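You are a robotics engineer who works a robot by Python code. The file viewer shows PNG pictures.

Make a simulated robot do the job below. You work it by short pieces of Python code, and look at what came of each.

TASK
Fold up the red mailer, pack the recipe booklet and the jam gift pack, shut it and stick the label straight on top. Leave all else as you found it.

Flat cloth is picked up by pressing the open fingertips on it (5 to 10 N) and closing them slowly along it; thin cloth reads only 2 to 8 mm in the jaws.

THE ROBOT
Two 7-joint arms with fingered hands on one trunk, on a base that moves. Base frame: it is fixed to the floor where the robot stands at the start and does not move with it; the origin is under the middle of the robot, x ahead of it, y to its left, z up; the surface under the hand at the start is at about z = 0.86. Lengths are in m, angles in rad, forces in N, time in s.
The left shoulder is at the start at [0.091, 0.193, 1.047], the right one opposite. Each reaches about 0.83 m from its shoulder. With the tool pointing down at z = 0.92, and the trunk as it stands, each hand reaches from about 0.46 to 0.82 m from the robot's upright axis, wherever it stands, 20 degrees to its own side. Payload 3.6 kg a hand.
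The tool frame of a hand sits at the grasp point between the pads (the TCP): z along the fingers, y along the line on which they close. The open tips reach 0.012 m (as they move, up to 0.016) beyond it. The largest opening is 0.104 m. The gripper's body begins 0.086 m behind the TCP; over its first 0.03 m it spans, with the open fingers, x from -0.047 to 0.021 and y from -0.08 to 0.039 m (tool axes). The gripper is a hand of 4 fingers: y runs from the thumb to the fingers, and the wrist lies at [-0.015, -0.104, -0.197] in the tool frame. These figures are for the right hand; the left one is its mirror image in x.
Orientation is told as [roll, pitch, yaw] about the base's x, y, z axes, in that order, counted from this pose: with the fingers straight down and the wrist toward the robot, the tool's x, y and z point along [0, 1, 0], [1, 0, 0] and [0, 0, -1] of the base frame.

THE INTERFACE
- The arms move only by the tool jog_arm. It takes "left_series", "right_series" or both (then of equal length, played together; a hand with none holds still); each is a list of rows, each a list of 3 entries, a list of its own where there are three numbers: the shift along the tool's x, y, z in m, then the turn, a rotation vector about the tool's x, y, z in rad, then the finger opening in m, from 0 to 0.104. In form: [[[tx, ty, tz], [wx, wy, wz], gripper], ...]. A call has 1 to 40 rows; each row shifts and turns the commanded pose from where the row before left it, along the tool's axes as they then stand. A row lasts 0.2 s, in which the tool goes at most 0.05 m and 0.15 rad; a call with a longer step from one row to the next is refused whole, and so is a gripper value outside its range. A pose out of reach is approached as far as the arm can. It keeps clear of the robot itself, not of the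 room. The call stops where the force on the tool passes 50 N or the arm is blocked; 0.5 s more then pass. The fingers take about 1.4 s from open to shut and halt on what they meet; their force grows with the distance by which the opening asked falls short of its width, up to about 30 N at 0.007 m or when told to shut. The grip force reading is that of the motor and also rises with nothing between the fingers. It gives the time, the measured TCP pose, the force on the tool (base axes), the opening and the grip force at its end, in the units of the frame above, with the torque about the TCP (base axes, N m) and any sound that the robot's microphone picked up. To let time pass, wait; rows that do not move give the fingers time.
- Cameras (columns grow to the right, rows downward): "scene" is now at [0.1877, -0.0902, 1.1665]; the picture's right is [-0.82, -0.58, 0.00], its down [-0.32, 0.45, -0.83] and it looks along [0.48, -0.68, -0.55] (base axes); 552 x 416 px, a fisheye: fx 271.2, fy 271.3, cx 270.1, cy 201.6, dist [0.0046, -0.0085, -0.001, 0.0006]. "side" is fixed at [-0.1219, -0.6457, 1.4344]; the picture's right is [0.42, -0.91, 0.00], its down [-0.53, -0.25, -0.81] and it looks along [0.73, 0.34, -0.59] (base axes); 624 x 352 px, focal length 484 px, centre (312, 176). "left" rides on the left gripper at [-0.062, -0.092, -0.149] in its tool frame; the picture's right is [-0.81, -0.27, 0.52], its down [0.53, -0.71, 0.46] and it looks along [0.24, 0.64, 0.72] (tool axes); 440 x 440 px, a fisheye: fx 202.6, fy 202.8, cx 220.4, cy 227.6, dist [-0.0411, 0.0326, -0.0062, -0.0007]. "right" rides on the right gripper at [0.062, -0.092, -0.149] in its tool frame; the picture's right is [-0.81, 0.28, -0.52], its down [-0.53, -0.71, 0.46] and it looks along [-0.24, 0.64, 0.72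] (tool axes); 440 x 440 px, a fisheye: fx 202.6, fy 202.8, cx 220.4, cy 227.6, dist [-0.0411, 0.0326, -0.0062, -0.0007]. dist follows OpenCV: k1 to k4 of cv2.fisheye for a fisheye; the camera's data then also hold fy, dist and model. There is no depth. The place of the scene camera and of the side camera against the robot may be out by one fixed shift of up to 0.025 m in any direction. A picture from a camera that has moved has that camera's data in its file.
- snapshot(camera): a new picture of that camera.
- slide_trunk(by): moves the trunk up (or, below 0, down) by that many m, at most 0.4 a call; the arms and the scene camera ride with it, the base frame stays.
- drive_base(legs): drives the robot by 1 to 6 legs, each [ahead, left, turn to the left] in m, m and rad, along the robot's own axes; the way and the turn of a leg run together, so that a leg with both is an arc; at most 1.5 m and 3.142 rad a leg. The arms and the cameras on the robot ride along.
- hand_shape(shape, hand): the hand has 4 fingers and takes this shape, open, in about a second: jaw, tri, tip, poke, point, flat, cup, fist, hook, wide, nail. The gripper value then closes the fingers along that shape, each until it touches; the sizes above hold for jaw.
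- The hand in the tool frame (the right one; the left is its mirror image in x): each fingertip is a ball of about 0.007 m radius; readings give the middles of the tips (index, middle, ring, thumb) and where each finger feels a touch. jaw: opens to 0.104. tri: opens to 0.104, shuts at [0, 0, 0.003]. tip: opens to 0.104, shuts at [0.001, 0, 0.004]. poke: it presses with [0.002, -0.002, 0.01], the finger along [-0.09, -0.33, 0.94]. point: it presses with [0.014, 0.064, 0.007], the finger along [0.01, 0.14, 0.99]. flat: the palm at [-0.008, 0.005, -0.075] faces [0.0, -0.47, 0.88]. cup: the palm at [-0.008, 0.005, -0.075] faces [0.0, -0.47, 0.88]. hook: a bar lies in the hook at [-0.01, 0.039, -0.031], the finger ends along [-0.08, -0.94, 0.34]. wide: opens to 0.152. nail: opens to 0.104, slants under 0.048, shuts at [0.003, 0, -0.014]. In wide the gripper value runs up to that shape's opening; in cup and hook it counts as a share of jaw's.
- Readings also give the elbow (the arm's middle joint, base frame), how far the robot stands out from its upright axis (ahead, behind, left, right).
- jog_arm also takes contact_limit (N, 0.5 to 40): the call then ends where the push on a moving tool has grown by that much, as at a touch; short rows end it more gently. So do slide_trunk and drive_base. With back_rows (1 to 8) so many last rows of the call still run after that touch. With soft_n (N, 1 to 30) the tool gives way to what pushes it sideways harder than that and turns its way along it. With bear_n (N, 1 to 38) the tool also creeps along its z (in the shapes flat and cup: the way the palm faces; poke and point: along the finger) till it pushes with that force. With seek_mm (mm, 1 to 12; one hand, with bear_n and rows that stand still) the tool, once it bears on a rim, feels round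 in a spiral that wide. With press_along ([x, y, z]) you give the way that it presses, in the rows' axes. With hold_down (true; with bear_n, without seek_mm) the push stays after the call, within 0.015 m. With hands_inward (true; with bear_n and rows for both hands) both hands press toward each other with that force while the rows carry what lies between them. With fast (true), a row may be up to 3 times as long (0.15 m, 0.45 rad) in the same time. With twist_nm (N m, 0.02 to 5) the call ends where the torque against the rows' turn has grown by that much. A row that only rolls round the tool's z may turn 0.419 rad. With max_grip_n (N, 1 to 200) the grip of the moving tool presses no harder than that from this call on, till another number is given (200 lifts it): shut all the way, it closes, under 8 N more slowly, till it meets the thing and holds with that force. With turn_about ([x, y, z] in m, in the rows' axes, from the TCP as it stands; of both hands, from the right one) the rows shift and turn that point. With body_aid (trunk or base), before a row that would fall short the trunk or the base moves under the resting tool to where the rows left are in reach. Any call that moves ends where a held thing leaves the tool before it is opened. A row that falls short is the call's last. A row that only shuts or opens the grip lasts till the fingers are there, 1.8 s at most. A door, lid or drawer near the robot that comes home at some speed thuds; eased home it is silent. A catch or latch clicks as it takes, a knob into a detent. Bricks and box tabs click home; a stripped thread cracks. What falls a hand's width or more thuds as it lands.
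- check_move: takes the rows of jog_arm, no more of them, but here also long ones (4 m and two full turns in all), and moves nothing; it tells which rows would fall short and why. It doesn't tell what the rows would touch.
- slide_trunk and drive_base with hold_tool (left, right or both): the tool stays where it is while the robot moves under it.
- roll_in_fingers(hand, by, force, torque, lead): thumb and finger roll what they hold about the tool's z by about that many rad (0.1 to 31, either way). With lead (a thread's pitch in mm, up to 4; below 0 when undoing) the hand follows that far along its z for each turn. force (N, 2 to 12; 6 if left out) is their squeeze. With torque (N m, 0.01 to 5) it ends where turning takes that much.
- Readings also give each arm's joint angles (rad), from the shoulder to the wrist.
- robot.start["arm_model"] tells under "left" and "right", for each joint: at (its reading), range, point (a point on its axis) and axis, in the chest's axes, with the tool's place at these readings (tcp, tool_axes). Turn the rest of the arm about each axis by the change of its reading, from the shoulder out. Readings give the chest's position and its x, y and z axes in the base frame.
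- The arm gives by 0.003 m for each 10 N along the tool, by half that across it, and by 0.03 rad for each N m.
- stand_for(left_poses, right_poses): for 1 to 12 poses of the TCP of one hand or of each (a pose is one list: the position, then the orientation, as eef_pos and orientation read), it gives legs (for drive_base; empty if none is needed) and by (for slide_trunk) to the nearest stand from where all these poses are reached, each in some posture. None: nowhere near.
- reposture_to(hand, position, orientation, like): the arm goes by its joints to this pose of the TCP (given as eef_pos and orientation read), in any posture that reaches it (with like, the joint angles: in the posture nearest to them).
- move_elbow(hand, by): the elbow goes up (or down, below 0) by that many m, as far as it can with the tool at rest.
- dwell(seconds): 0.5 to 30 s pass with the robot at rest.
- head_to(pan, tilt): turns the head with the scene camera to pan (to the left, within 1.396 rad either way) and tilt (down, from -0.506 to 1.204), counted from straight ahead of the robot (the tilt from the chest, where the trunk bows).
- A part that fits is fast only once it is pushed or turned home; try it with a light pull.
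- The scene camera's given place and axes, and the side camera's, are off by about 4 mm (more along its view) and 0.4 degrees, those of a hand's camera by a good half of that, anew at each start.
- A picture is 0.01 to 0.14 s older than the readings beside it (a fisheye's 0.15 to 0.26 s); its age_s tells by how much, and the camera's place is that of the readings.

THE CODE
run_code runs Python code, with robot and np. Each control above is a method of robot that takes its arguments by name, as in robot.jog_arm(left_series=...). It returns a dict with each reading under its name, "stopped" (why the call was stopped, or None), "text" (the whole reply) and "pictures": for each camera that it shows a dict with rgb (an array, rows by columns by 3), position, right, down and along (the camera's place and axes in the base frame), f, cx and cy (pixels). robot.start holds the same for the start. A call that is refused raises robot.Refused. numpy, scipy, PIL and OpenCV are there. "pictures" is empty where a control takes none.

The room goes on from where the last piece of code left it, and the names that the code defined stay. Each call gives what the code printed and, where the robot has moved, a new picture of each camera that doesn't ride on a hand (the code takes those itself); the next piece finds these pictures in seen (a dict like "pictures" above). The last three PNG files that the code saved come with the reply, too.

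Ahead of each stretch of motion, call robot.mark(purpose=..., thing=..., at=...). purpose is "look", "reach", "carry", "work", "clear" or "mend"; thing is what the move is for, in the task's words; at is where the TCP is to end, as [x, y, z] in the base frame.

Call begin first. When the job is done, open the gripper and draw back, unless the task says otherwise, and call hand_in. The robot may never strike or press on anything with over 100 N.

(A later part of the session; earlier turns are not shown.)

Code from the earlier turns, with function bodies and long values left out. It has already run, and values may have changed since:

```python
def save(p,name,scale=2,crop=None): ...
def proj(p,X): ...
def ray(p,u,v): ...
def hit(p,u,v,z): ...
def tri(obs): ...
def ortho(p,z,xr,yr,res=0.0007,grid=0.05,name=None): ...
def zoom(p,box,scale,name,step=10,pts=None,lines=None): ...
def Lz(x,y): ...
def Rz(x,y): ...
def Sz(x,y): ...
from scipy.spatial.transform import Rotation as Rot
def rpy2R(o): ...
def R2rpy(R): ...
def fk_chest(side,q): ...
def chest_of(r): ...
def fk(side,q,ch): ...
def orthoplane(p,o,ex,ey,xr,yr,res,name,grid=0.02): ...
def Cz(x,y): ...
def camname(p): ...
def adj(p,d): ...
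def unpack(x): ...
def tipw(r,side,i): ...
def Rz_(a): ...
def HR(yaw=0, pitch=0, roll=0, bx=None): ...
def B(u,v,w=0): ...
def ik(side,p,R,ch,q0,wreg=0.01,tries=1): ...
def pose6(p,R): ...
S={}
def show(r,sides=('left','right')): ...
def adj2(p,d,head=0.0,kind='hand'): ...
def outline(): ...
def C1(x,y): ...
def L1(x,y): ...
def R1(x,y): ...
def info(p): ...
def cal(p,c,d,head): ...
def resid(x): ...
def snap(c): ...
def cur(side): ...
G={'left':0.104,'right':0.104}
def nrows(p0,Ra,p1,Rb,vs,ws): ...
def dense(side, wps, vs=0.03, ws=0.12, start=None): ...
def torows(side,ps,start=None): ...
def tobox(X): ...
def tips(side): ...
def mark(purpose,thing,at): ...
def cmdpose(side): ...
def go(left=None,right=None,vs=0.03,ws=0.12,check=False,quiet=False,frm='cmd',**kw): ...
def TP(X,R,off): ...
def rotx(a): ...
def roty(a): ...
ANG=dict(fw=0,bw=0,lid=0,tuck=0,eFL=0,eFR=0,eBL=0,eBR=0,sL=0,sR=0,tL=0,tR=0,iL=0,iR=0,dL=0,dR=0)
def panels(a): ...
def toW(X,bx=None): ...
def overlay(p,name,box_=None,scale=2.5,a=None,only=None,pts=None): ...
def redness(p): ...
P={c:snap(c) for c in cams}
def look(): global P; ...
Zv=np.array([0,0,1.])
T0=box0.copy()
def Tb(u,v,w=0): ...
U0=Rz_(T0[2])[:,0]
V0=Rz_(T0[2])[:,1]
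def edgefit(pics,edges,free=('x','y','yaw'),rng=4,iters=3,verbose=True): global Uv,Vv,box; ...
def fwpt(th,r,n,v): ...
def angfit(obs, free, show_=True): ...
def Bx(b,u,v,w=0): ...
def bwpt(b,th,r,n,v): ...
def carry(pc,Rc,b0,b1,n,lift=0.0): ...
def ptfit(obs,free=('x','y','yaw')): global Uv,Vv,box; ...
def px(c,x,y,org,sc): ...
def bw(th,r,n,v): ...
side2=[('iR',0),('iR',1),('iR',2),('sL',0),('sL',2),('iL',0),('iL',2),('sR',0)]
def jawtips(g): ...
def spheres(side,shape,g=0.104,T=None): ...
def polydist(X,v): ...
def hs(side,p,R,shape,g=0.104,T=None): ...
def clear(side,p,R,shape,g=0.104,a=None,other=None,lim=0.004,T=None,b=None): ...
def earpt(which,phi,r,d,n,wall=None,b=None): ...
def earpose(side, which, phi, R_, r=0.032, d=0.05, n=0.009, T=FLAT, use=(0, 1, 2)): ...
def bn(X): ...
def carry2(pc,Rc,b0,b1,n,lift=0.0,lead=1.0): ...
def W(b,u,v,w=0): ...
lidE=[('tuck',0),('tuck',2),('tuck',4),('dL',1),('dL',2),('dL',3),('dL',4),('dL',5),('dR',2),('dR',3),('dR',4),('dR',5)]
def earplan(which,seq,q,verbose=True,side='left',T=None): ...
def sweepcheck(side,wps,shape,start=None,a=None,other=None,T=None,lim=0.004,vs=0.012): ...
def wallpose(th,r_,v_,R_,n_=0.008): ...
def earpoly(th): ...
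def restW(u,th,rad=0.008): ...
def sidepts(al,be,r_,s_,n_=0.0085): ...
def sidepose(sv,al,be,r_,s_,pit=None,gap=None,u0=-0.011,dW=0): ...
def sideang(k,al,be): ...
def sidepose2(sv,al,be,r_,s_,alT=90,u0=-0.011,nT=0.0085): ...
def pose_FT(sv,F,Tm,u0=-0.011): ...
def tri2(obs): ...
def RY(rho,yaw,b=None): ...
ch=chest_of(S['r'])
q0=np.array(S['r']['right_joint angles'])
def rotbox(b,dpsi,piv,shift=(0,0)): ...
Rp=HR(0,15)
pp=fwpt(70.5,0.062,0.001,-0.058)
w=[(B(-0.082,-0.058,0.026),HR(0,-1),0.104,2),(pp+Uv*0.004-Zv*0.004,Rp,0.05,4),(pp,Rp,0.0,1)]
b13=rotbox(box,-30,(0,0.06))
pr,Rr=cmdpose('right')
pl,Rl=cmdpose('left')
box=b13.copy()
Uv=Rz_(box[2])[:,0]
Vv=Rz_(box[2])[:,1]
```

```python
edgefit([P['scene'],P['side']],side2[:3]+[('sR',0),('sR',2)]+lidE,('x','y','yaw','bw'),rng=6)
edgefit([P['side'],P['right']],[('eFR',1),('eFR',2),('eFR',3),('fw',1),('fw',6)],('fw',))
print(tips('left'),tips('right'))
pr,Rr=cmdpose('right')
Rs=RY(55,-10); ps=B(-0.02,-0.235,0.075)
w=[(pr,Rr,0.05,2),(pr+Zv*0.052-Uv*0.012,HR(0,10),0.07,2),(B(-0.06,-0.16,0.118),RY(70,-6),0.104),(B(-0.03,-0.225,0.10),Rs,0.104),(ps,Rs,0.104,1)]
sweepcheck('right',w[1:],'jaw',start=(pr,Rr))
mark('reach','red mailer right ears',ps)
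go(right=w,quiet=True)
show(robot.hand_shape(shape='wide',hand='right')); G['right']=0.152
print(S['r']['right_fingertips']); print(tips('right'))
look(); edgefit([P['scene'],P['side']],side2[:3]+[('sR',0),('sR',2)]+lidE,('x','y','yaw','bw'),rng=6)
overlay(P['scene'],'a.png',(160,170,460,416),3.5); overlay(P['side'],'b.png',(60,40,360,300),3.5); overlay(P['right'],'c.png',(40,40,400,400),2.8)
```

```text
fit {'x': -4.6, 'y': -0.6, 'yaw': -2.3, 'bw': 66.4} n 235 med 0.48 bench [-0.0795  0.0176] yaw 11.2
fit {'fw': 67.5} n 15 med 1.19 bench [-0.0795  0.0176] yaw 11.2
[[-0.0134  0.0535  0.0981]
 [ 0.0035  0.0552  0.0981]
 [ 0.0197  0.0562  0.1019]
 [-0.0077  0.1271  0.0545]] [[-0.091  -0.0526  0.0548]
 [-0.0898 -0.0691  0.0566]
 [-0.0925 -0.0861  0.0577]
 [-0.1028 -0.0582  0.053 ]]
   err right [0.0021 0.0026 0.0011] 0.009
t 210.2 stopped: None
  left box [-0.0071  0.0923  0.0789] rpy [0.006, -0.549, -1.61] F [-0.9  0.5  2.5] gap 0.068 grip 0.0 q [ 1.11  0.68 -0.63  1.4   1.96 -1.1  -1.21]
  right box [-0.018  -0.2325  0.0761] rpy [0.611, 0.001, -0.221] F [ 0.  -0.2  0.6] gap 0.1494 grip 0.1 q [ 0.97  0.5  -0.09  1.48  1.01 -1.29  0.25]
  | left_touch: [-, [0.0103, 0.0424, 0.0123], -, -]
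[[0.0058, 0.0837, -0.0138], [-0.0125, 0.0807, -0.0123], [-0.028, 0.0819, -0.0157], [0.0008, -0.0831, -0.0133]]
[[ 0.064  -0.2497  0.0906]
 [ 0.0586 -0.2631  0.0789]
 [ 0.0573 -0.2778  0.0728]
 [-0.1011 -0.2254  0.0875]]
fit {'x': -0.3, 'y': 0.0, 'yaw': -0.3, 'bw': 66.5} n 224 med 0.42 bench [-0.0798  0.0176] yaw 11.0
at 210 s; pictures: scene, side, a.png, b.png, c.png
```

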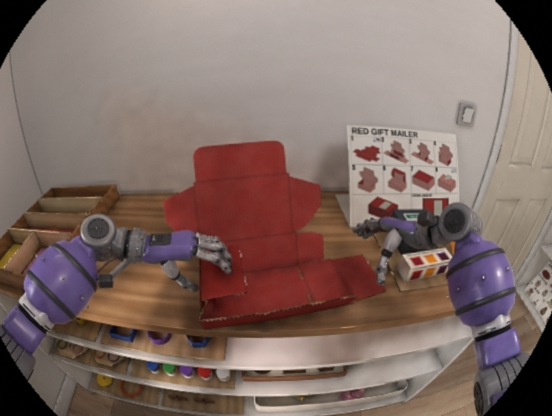

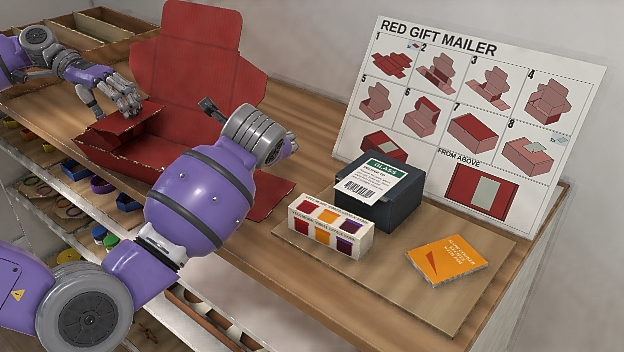

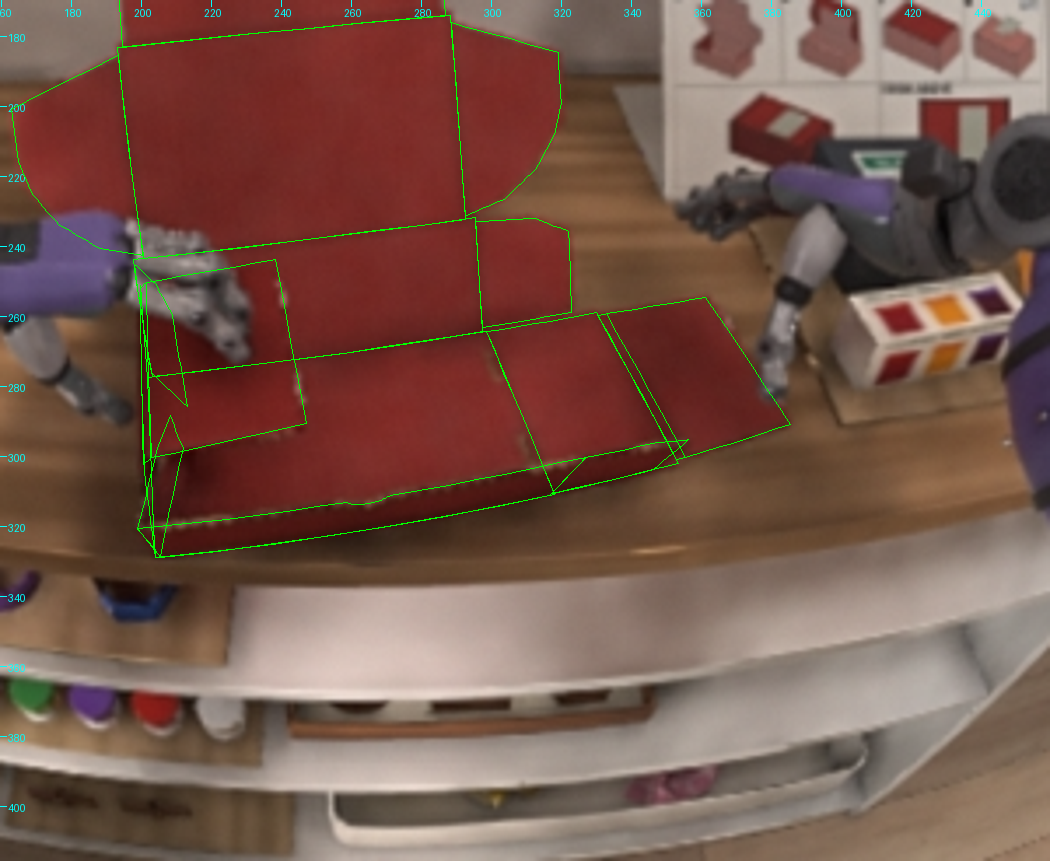

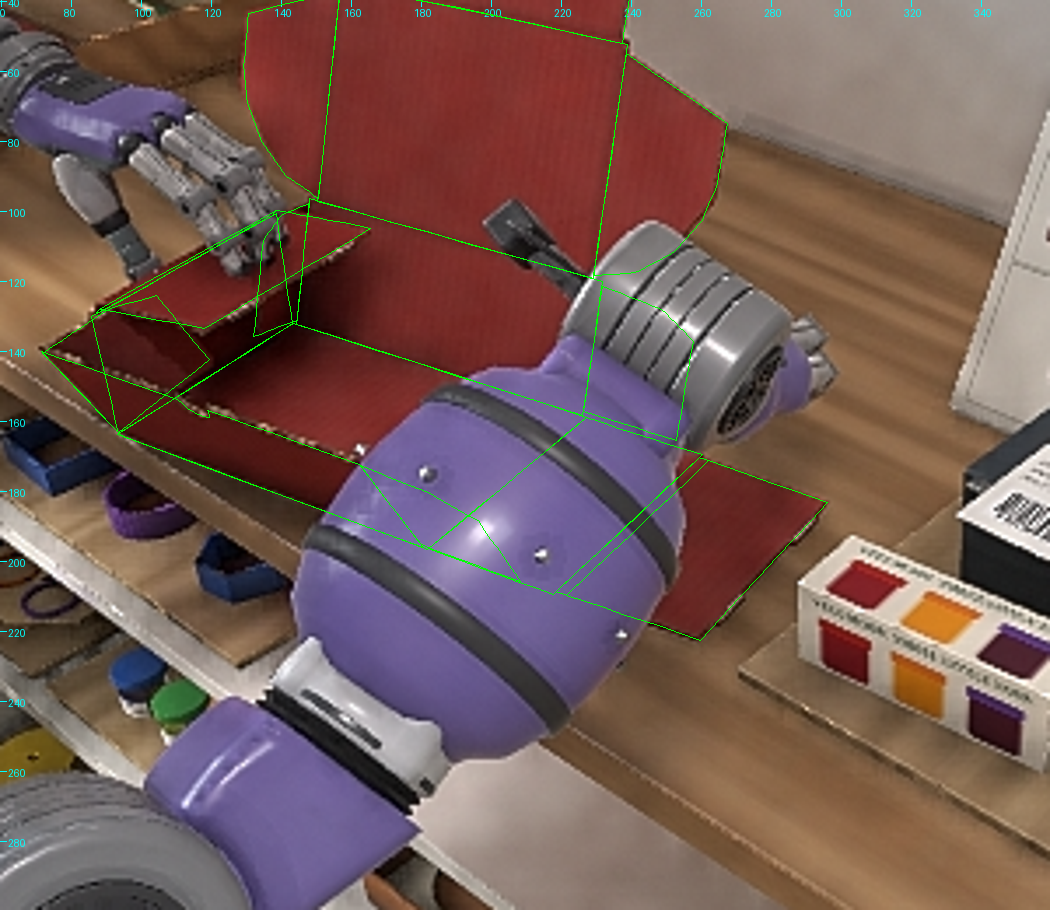

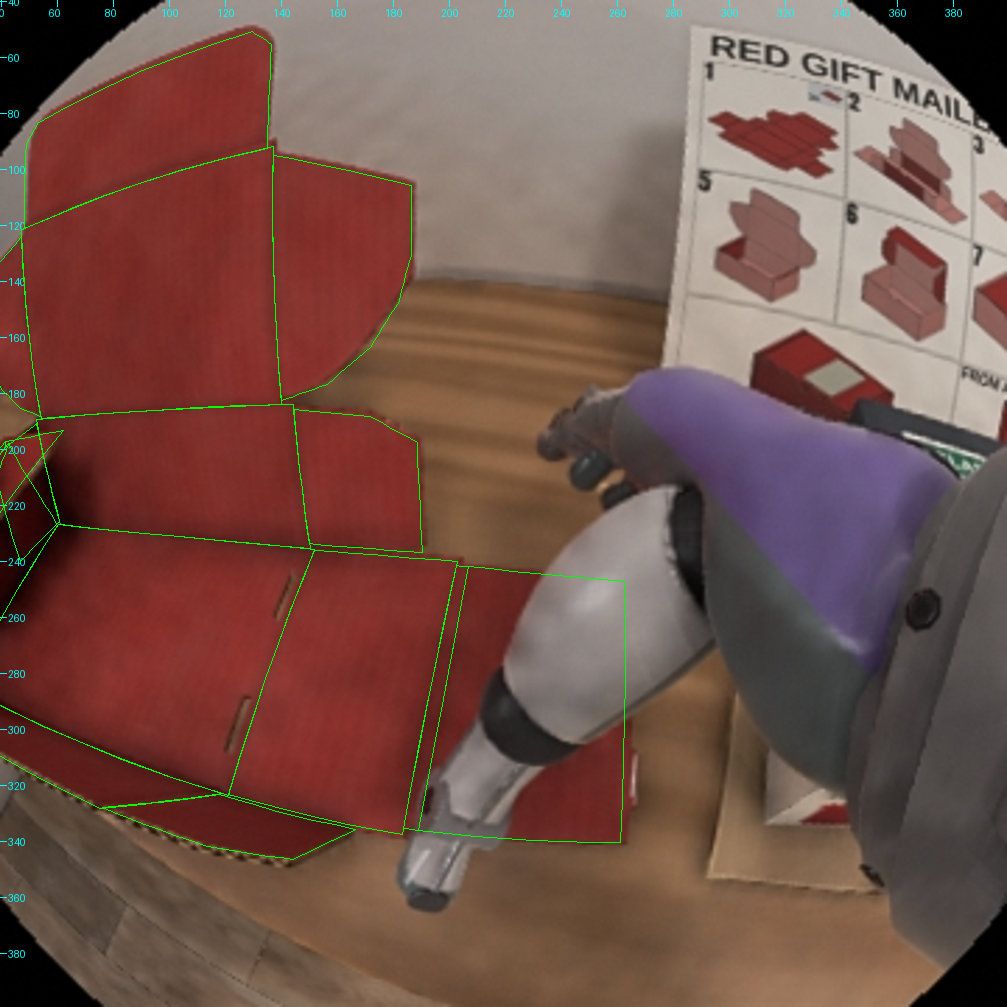

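```python
def widetips(g):
    h=g/2+0.0075; z=np.interp(g,[0.06,0.104,0.152],[0.006,0.002,-0.0135])
    return np.array([[-0.006,h,z],[0.012,h-0.002,z+0.001],[0.028,h-0.001,z-0.002],[0,-h,z]])
def ypose(Tm,Ix,rho,sv=-1):
    Tm=B(*Tm); Ix=B(*Ix); y=Ix-Tm; sp=np.linalg.norm(y); y/=sp; g=min(0.152,sp-0.015)
    r_=np.radians(rho); z=-sv*Vv*np.cos(r_)-Zv*np.sin(r_); z-=y*(z@y); z/=np.linalg.norm(z); R_=np.c_[np.cross(y,z),y,z]
    R_=R_@Rot.from_rotvec([0,0,0.036]).as_matrix()
    T=widetips(g)*[-1,1,1]
    return (TP(Ix,R_,T[0]),R_,float(round(g,4)))
YS=[ypose((-0.128,-0.20,0.06),(0.035,-0.232,0.065),50),ypose((-0.118,-0.163,0.022),(0.045,-0.203,0.036),47),ypose((-0.09,-0.162,0.021),(0.073,-0.2,0.035),46),ypose((-0.064,-0.159,0.02),(0.102,-0.196,0.034),45),ypose((-0.064,-0.157,0.02),(0.103,-0.166,0.035),45),ypose((-0.076,-0.148,0.03),(0.091,-0.148,0.042),43),ypose((-0.07,-0.142,0.055),(0.07,-0.135,0.064),38),ypose((-0.062,-0.14,0.06),(0.06,-0.135,0.068),35)]
q=np.array(S['r']['right_joint angles'])
for p_,R_,g_ in YS:
    T=widetips(g_); q,e,ea,mg,pts=ik('right',p_,R_,chest_of(S['r']),q)
    print(g_,[tobox(p_+R_@(t*[-1,1,1])).round(3).tolist() for t in T],'e%.3f mg%.2f'%(e,mg),'wrist',bn(pts[5]).round(3),clear('right',p_,R_,'jaw',g_,T=T))
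```

```text
0.1512 [[0.035, -0.232, 0.065], [0.03, -0.244, 0.053], [0.028, -0.259, 0.045], [-0.128, -0.2, 0.06]] e0.000 mg0.84 wrist [-0.193 -0.331  0.192] 
0.152 [[0.045, -0.203, 0.036], [0.041, -0.215, 0.023], [0.038, -0.228, 0.014], [-0.117, -0.163, 0.022]] e0.000 mg0.83 wrist [-0.202 -0.299  0.145] eFR:thumb -1
0.152 [[0.073, -0.2, 0.035], [0.069, -0.212, 0.022], [0.067, -0.225, 0.013], [-0.089, -0.162, 0.021]] e0.000 mg0.81 wrist [-0.173 -0.295  0.141] eFR:thumb -9
0.152 [[0.102, -0.196, 0.034], [0.098, -0.207, 0.02], [0.096, -0.221, 0.011], [-0.061, -0.16, 0.02]] e0.000 mg0.77 wrist [-0.144 -0.29   0.138] 
0.152 [[0.103, -0.166, 0.035], [0.101, -0.178, 0.021], [0.101, -0.191, 0.012], [-0.063, -0.157, 0.02]] e0.000 mg0.77 wrist [-0.124 -0.292  0.137] eBR:index -5
0.152 [[0.091, -0.148, 0.042], [0.089, -0.159, 0.028], [0.09, -0.173, 0.018], [-0.076, -0.148, 0.03]] e0.000 mg0.79 wrist [-0.127 -0.289  0.143] eFR:thumb -0; eBR:index -9
0.1255 [[0.07, -0.135, 0.064], [0.069, -0.145, 0.049], [0.071, -0.158, 0.038], [-0.07, -0.143, 0.054]] e0.000 mg0.82 wrist [-0.123 -0.301  0.16 ] 
0.1074 [[0.06, -0.135, 0.068], [0.059, -0.145, 0.053], [0.06, -0.156, 0.041], [-0.062, -0.141, 0.059]] e0.000 mg0.83 wrist [-0.124 -0.31   0.158]
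at 210 s; pictures: none, as the robot has not moved
```

```python
pl,Rl=cmdpose('left'); print(tobox(pl))
plo=pl-Zv*(tobox(pl)[2]-0.0745)
mark('reach','red mailer right ears',YS[4][0])
go(left=[(plo,Rl,G['left'],3)],right=[(p_,R_,0.152) for p_,R_,g_ in YS[:2]]+[(p_,R_,0.152,2) for p_,R_,g_ in YS[2:4]])
print(tips('right'))
look(); edgefit([P['scene'],P['side']],side2[:3]+[('sR',0),('sR',2)]+lidE,('x','y','yaw','bw'),rng=6)
overlay(P['scene'],'a.png',(160,170,460,416),3.5); overlay(P['right'],'c.png',(40,40,400,400),2.8)
```

```text
[-0.00816074  0.09195374  0.07919719]
t 212.3 stopped: None
  left box [-0.0085  0.0926  0.0757] rpy [0.01, -0.552, -1.607] F [1.7 0.9 3.7] gap 0.067 grip 0.1 q [ 1.11  0.68 -0.62  1.39  1.96 -1.1  -1.22]
  right box [ 0.0235 -0.1718  0.0149] rpy [0.781, -0.056, -0.295] F [-0.6 -0.2 -0.7] gap 0.1512 grip 0.2 q [ 0.9   0.31 -0.1   1.32  1.   -1.01  0.18]
  | left_touch: [-, [0.0099, 0.0412, 0.0111], -, -]
  | right_touch: [-, -, -, [0.0046, -0.0562, -0.0295]]
  | left joints allow a turn about the tool's z of: [2.094, -0.698]
  | right joints allow a turn about the tool's z of: [1.92, -0.873]
   err left [-0.0004  0.0006  0.0012] 0.008
   err right [ 0.0003 -0.001  -0.0006] 0.007
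[[ 0.1026 -0.197   0.0334]
 [ 0.0999 -0.2079  0.0195]
 [ 0.0986 -0.2221  0.0127]
 [-0.0614 -0.1624  0.0217]]
fit {'x': 7.3, 'y': 6.6, 'yaw': 11.4, 'bw': 67.9} n 216 med 0.5 bench [-0.0743  0.0257] yaw 17.6
at 213 s; pictures: scene, side, a.png, c.png
```

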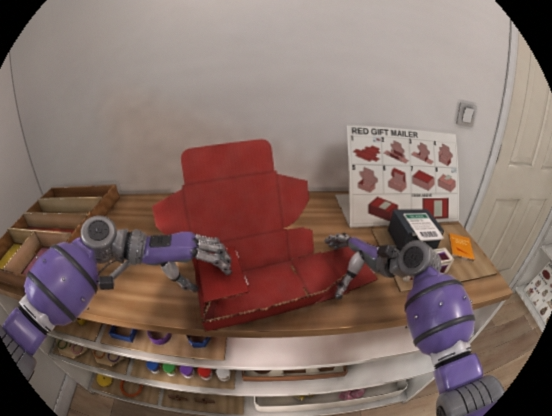

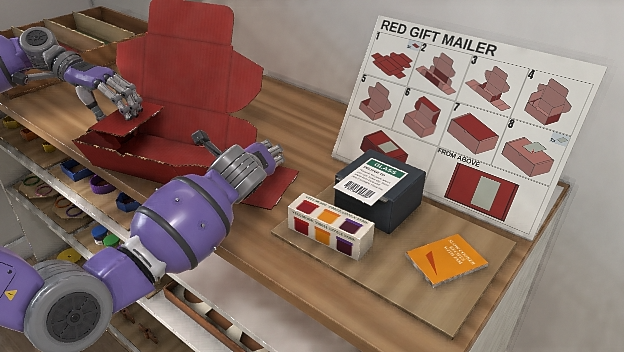

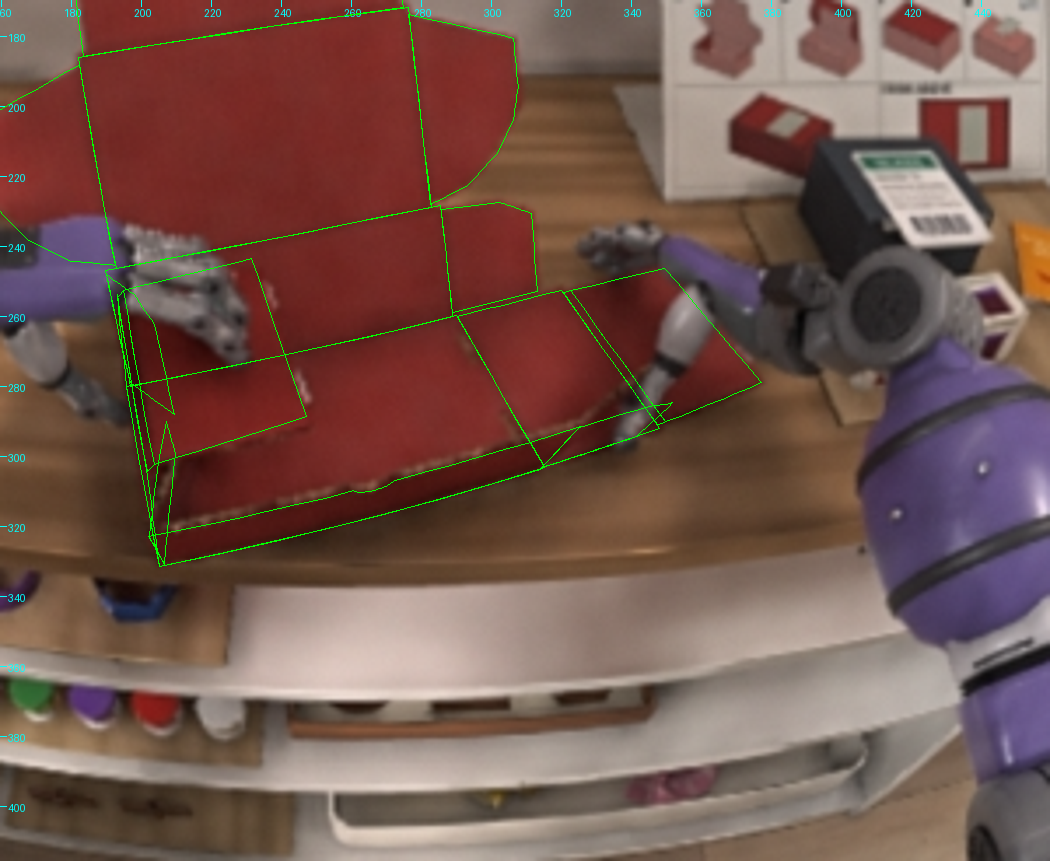

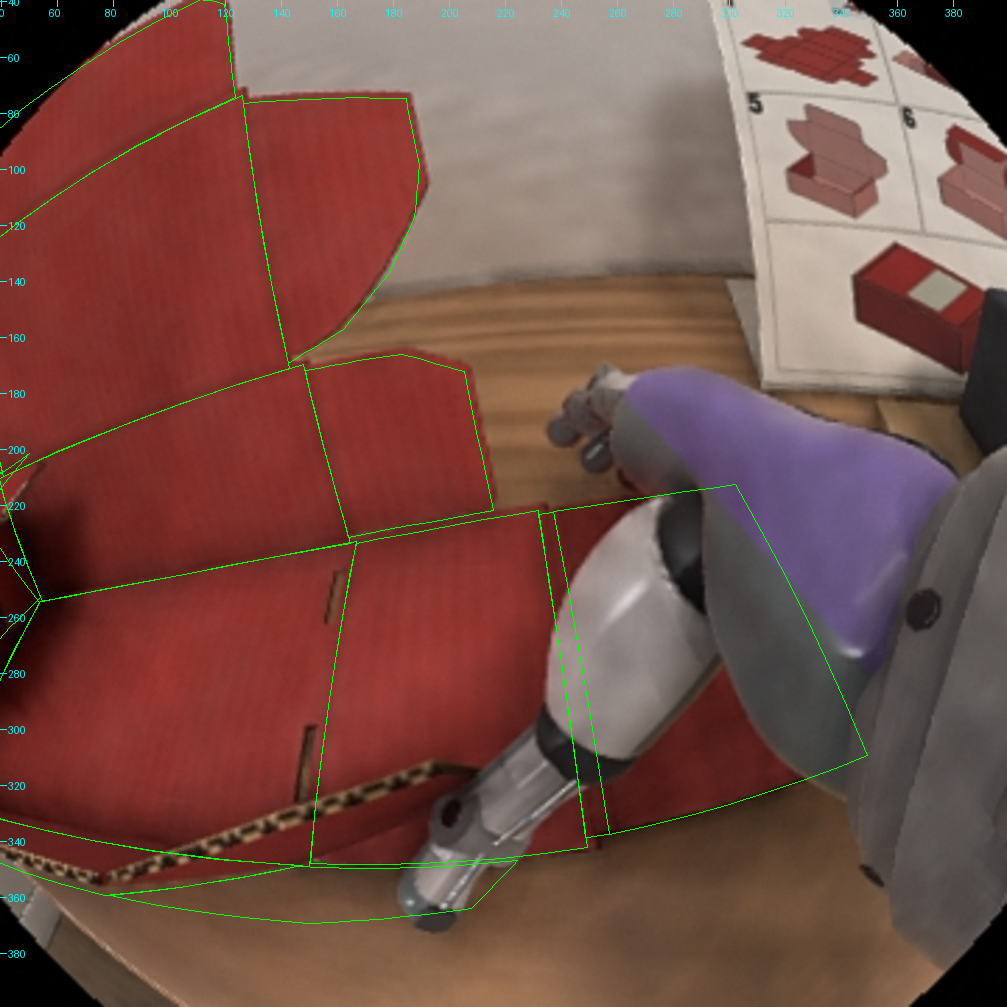

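```python
print(tips('right'),tips('left'))
angfit([(P['right'],'eFR',2,*px(0,478,772,(40,40),2.8)),(P['right'],'eFR',3,*px(0,435,765,(40,40),2.8)),(P['right'],'eFR',4,*px(0,100,880,(40,40),2.8))],['eFR','fw'])
overlay(P['scene'],'a.png',(160,220,280,340),8); zoom(P['side'],(60,70,200,180),7,'b.png'); overlay(P['left'],'c.png',(160,160,360,360),5)
```

```text
[[ 0.0718 -0.2135  0.0334]
 [ 0.0678 -0.2241  0.0195]
 [ 0.065  -0.238   0.0127]
 [-0.0872 -0.1604  0.0217]] [[-0.0154  0.0495  0.0938]
 [ 0.0019  0.0487  0.0936]
 [ 0.0179  0.0486  0.098 ]
 [-0.0015  0.1221  0.0505]]
{'eFR': np.float64(12.5), 'fw': np.float64(76.8)} [ -9.9   1.3 -49.   12.    3.4 -17.3]
at 213 s; pictures: a.png, b.png, c.png
```

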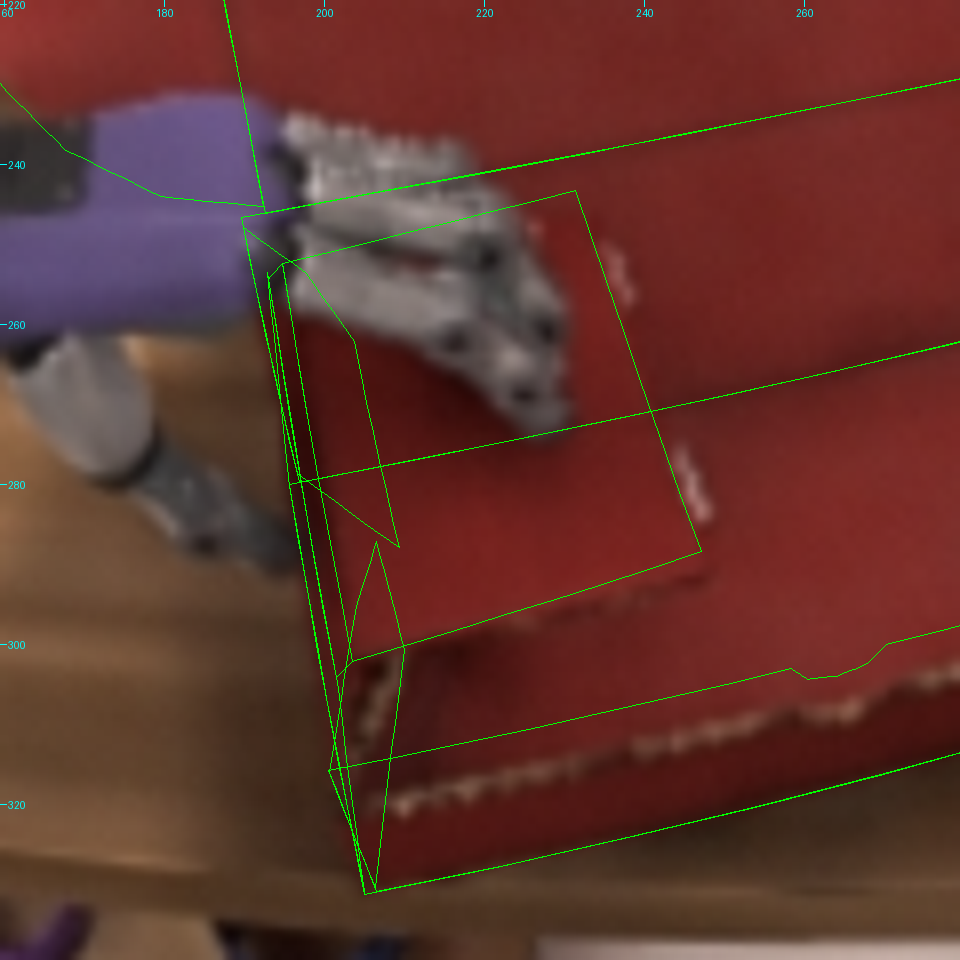

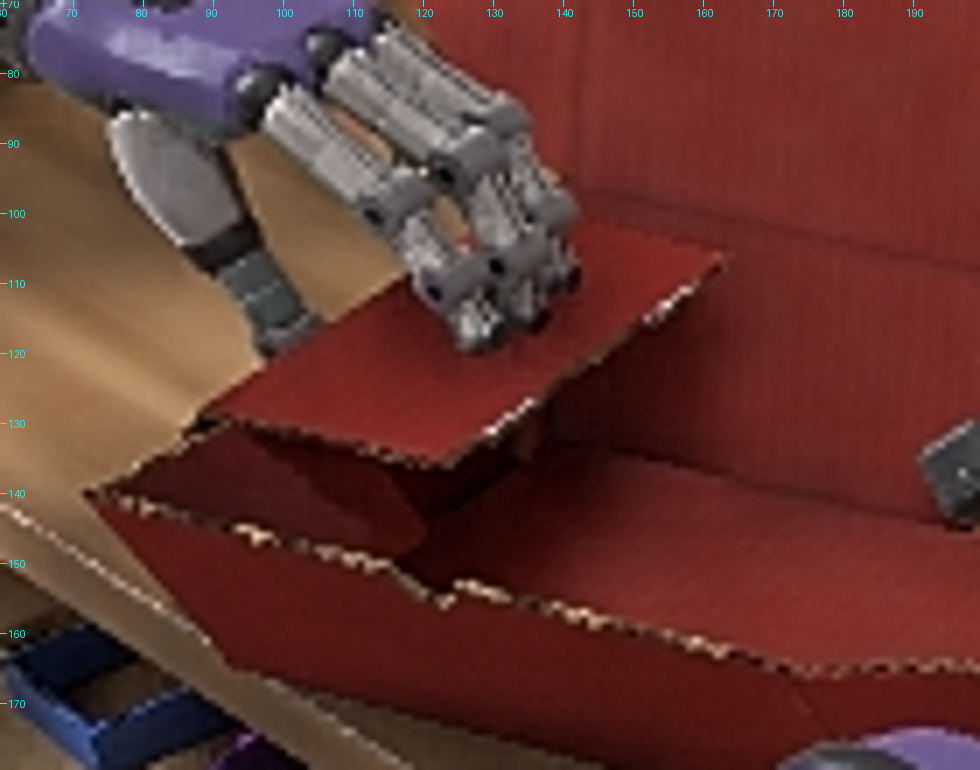

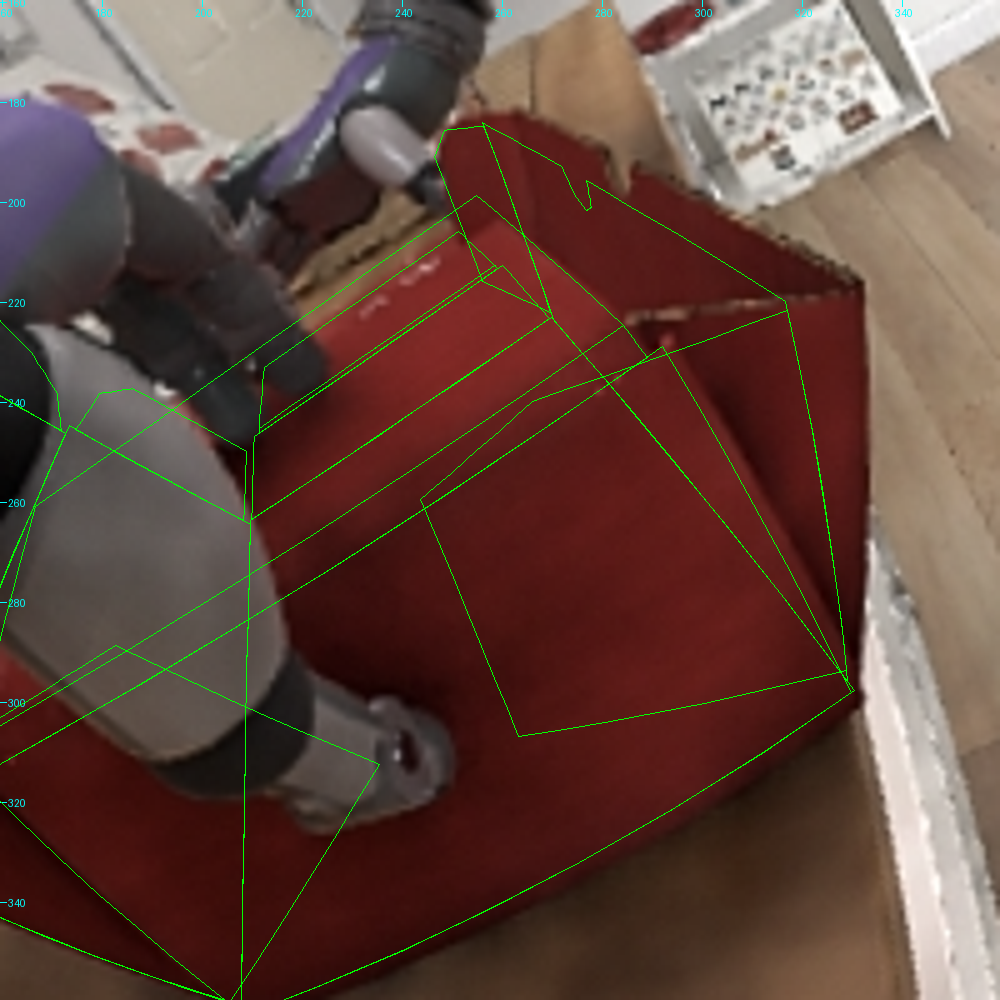

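```python
ANG.update(fw=70,eFR=22)
Rl=HR(-90,31.5); plo=B(-0.009,0.0885,0.0705)
YS=[ypose((-0.078,-0.168,0.018),(0.084,-0.208,0.033),43),ypose((-0.064,-0.167,0.017),(0.102,-0.197,0.034),42)]
mark('reach','red mailer right ears',YS[-1][0])
go(left=[(plo,Rl,G['left'],2)],right=[(*cmdpose('right'),0.152,1)]+[(p_,R_,0.152,2) for p_,R_,g_ in YS])
look(); edgefit([P['scene'],P['side']],side2[:3]+[('sR',0),('sR',2)]+lidE,('x','y','yaw','bw'),rng=6)
print(tips('right'))
overlay(P['scene'],'a.png',(160,170,460,416),3.5); overlay(P['right'],'c.png',(40,40,400,400),2.8)
```

```text
t 214.0 stopped: None
  left box [-0.0075  0.0886  0.0721] rpy [0.006, -0.559, -1.519] F [0.2 0.1 5.6] gap 0.0709 grip 0.0 q [ 1.04  0.72 -0.61  1.49  1.92 -0.98 -1.15]
  right box [ 0.0236 -0.1738  0.0147] rpy [0.84, -0.074, -0.134] F [-0.3  0.2 -0.4] gap 0.1512 grip 0.0 q [ 1.1   0.27 -0.11  0.96  1.21 -1.06 -0.15]
  | left_touch: [[-0.0062, 0.0395, 0.0086], [0.0103, 0.0432, 0.0118], -, -]
  | right_touch: [-, -, -, [0.0039, -0.068, -0.0203]]
  | left joints allow a turn about the tool's z of: [2.269, -0.524]
  | right joints allow a turn about the tool's z of: [1.571, -0.349]
   err left [0.0015 0.0001 0.0016] 0.011
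   err right [0.0009 0.0006 0.0003] 0.01
fit {'x': 0.1, 'y': 0.0, 'yaw': 0.7, 'bw': 68.2} n 210 med 0.46 bench [-0.0742  0.0258] yaw 18.0
[[ 0.1017 -0.1967  0.0344]
 [ 0.0999 -0.207   0.0198]
 [ 0.0995 -0.2209  0.0122]
 [-0.0635 -0.1684  0.0185]]
at 214 s; pictures: scene, side, a.png, c.png
```

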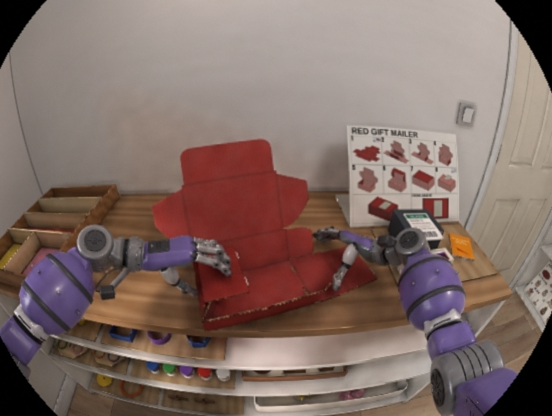

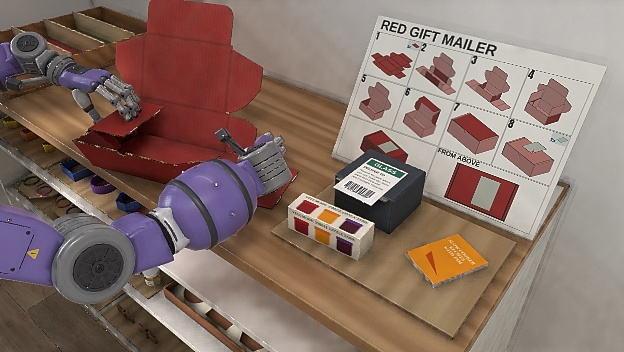

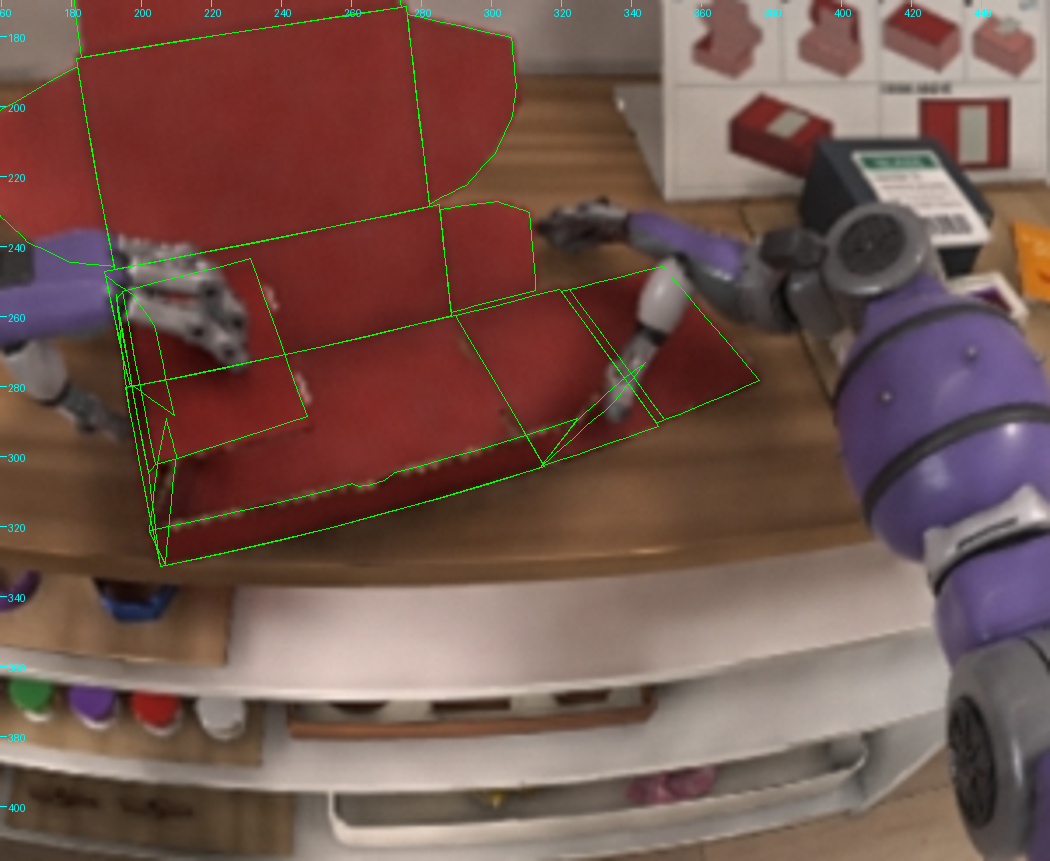

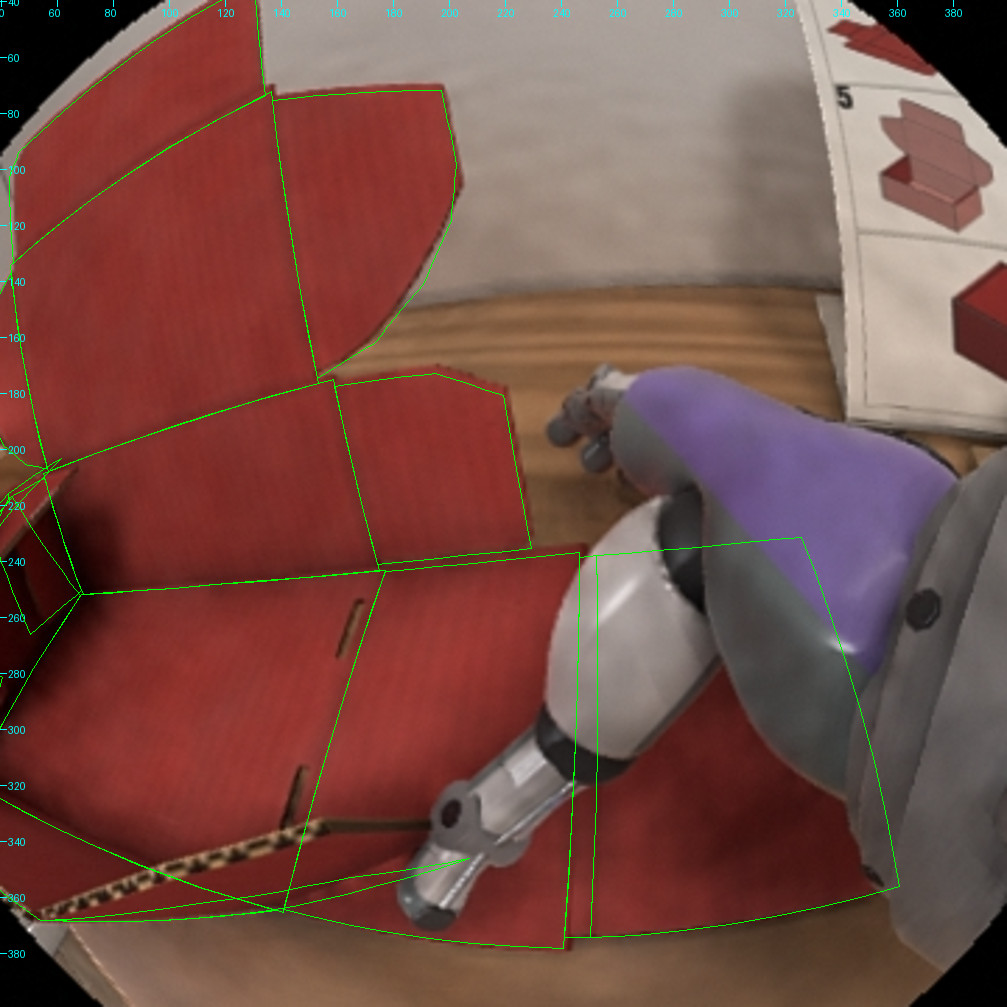

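```python
YS=[ypose((-0.063,-0.164,0.017),(0.104,-0.168,0.035),42),ypose((-0.076,-0.15,0.027),(0.091,-0.148,0.042),41),ypose((-0.078,-0.142,0.048),(0.08,-0.137,0.06),38)]
YS=[(p_,R_,g_,n) for (p_,R_,_),g_,n in zip(YS,(0.152,0.152,0.143),(3,2,2))]
mark('work','red mailer front and back walls',YS[-1][0])
go(right=YS,left=[(plo,Rl,G['left'],5),(plo+Zv*0.0085,Rl,G['left'],2)],max_grip_n=10)
look(); edgefit([P['scene'],P['side']],side2[:3]+[('sR',0),('sR',2)]+lidE,('x','y','yaw','bw'),rng=8)
print(tips('right'),tips('left'))
overlay(P['scene'],'a.png',(160,170,460,416),3.5); overlay(P['right'],'c.png',(20,40,380,400),2.8); zoom(P['side'],(60,70,200,180),7,'b.png')
```

```text
t 215.9 stopped: None
  left box [-0.0065  0.0891  0.0778] rpy [0.004, -0.549, -1.518] F [-0.   1.5  0.7] gap 0.0729 grip 0.1 q [ 1.05  0.73 -0.61  1.5   1.92 -0.99 -1.13]
  right box [ 0.0019 -0.1331  0.0436] rpy [0.91, -0.049, 0.078] F [ 0.2 -2.1 -0.9] gap 0.1482 grip 4.8 q [ 1.15  0.26 -0.13  0.95  1.31 -1.27 -0.2 ]
  | left_touch: [-, [0.0112, 0.039, 0.0132], -, [0.0001, -0.0394, 0.008]]
  | right_touch: [[0.0108, 0.0637, -0.0403], -, -, [0.0034, -0.0525, -0.0262]]
  | left joints allow a turn about the tool's z of: [2.269, -0.524]
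  | right joints allow a turn about the tool's z of: [1.745, -0.349]
   err left [ 0.002   0.0005 -0.0012] 0.005
   err right [ 0.0006 -0.0001 -0.0013] 0.003
fit {'x': 0.9, 'y': 8.5, 'yaw': -1.0, 'bw': 69.5} n 210 med 0.69 bench [-0.0754  0.0343] yaw 17.4
[[ 0.0815 -0.1466  0.0586]
 [ 0.0829 -0.1564  0.0465]
 [ 0.081  -0.1656  0.031 ]
 [-0.0775 -0.1523  0.0448]] [[-0.015   0.0424  0.0959]
 [ 0.0022  0.0439  0.0944]
 [ 0.0181  0.0445  0.0998]
 [-0.0088  0.1167  0.0522]]
at 216 s; pictures: scene, side, a.png, c.png, b.png
```

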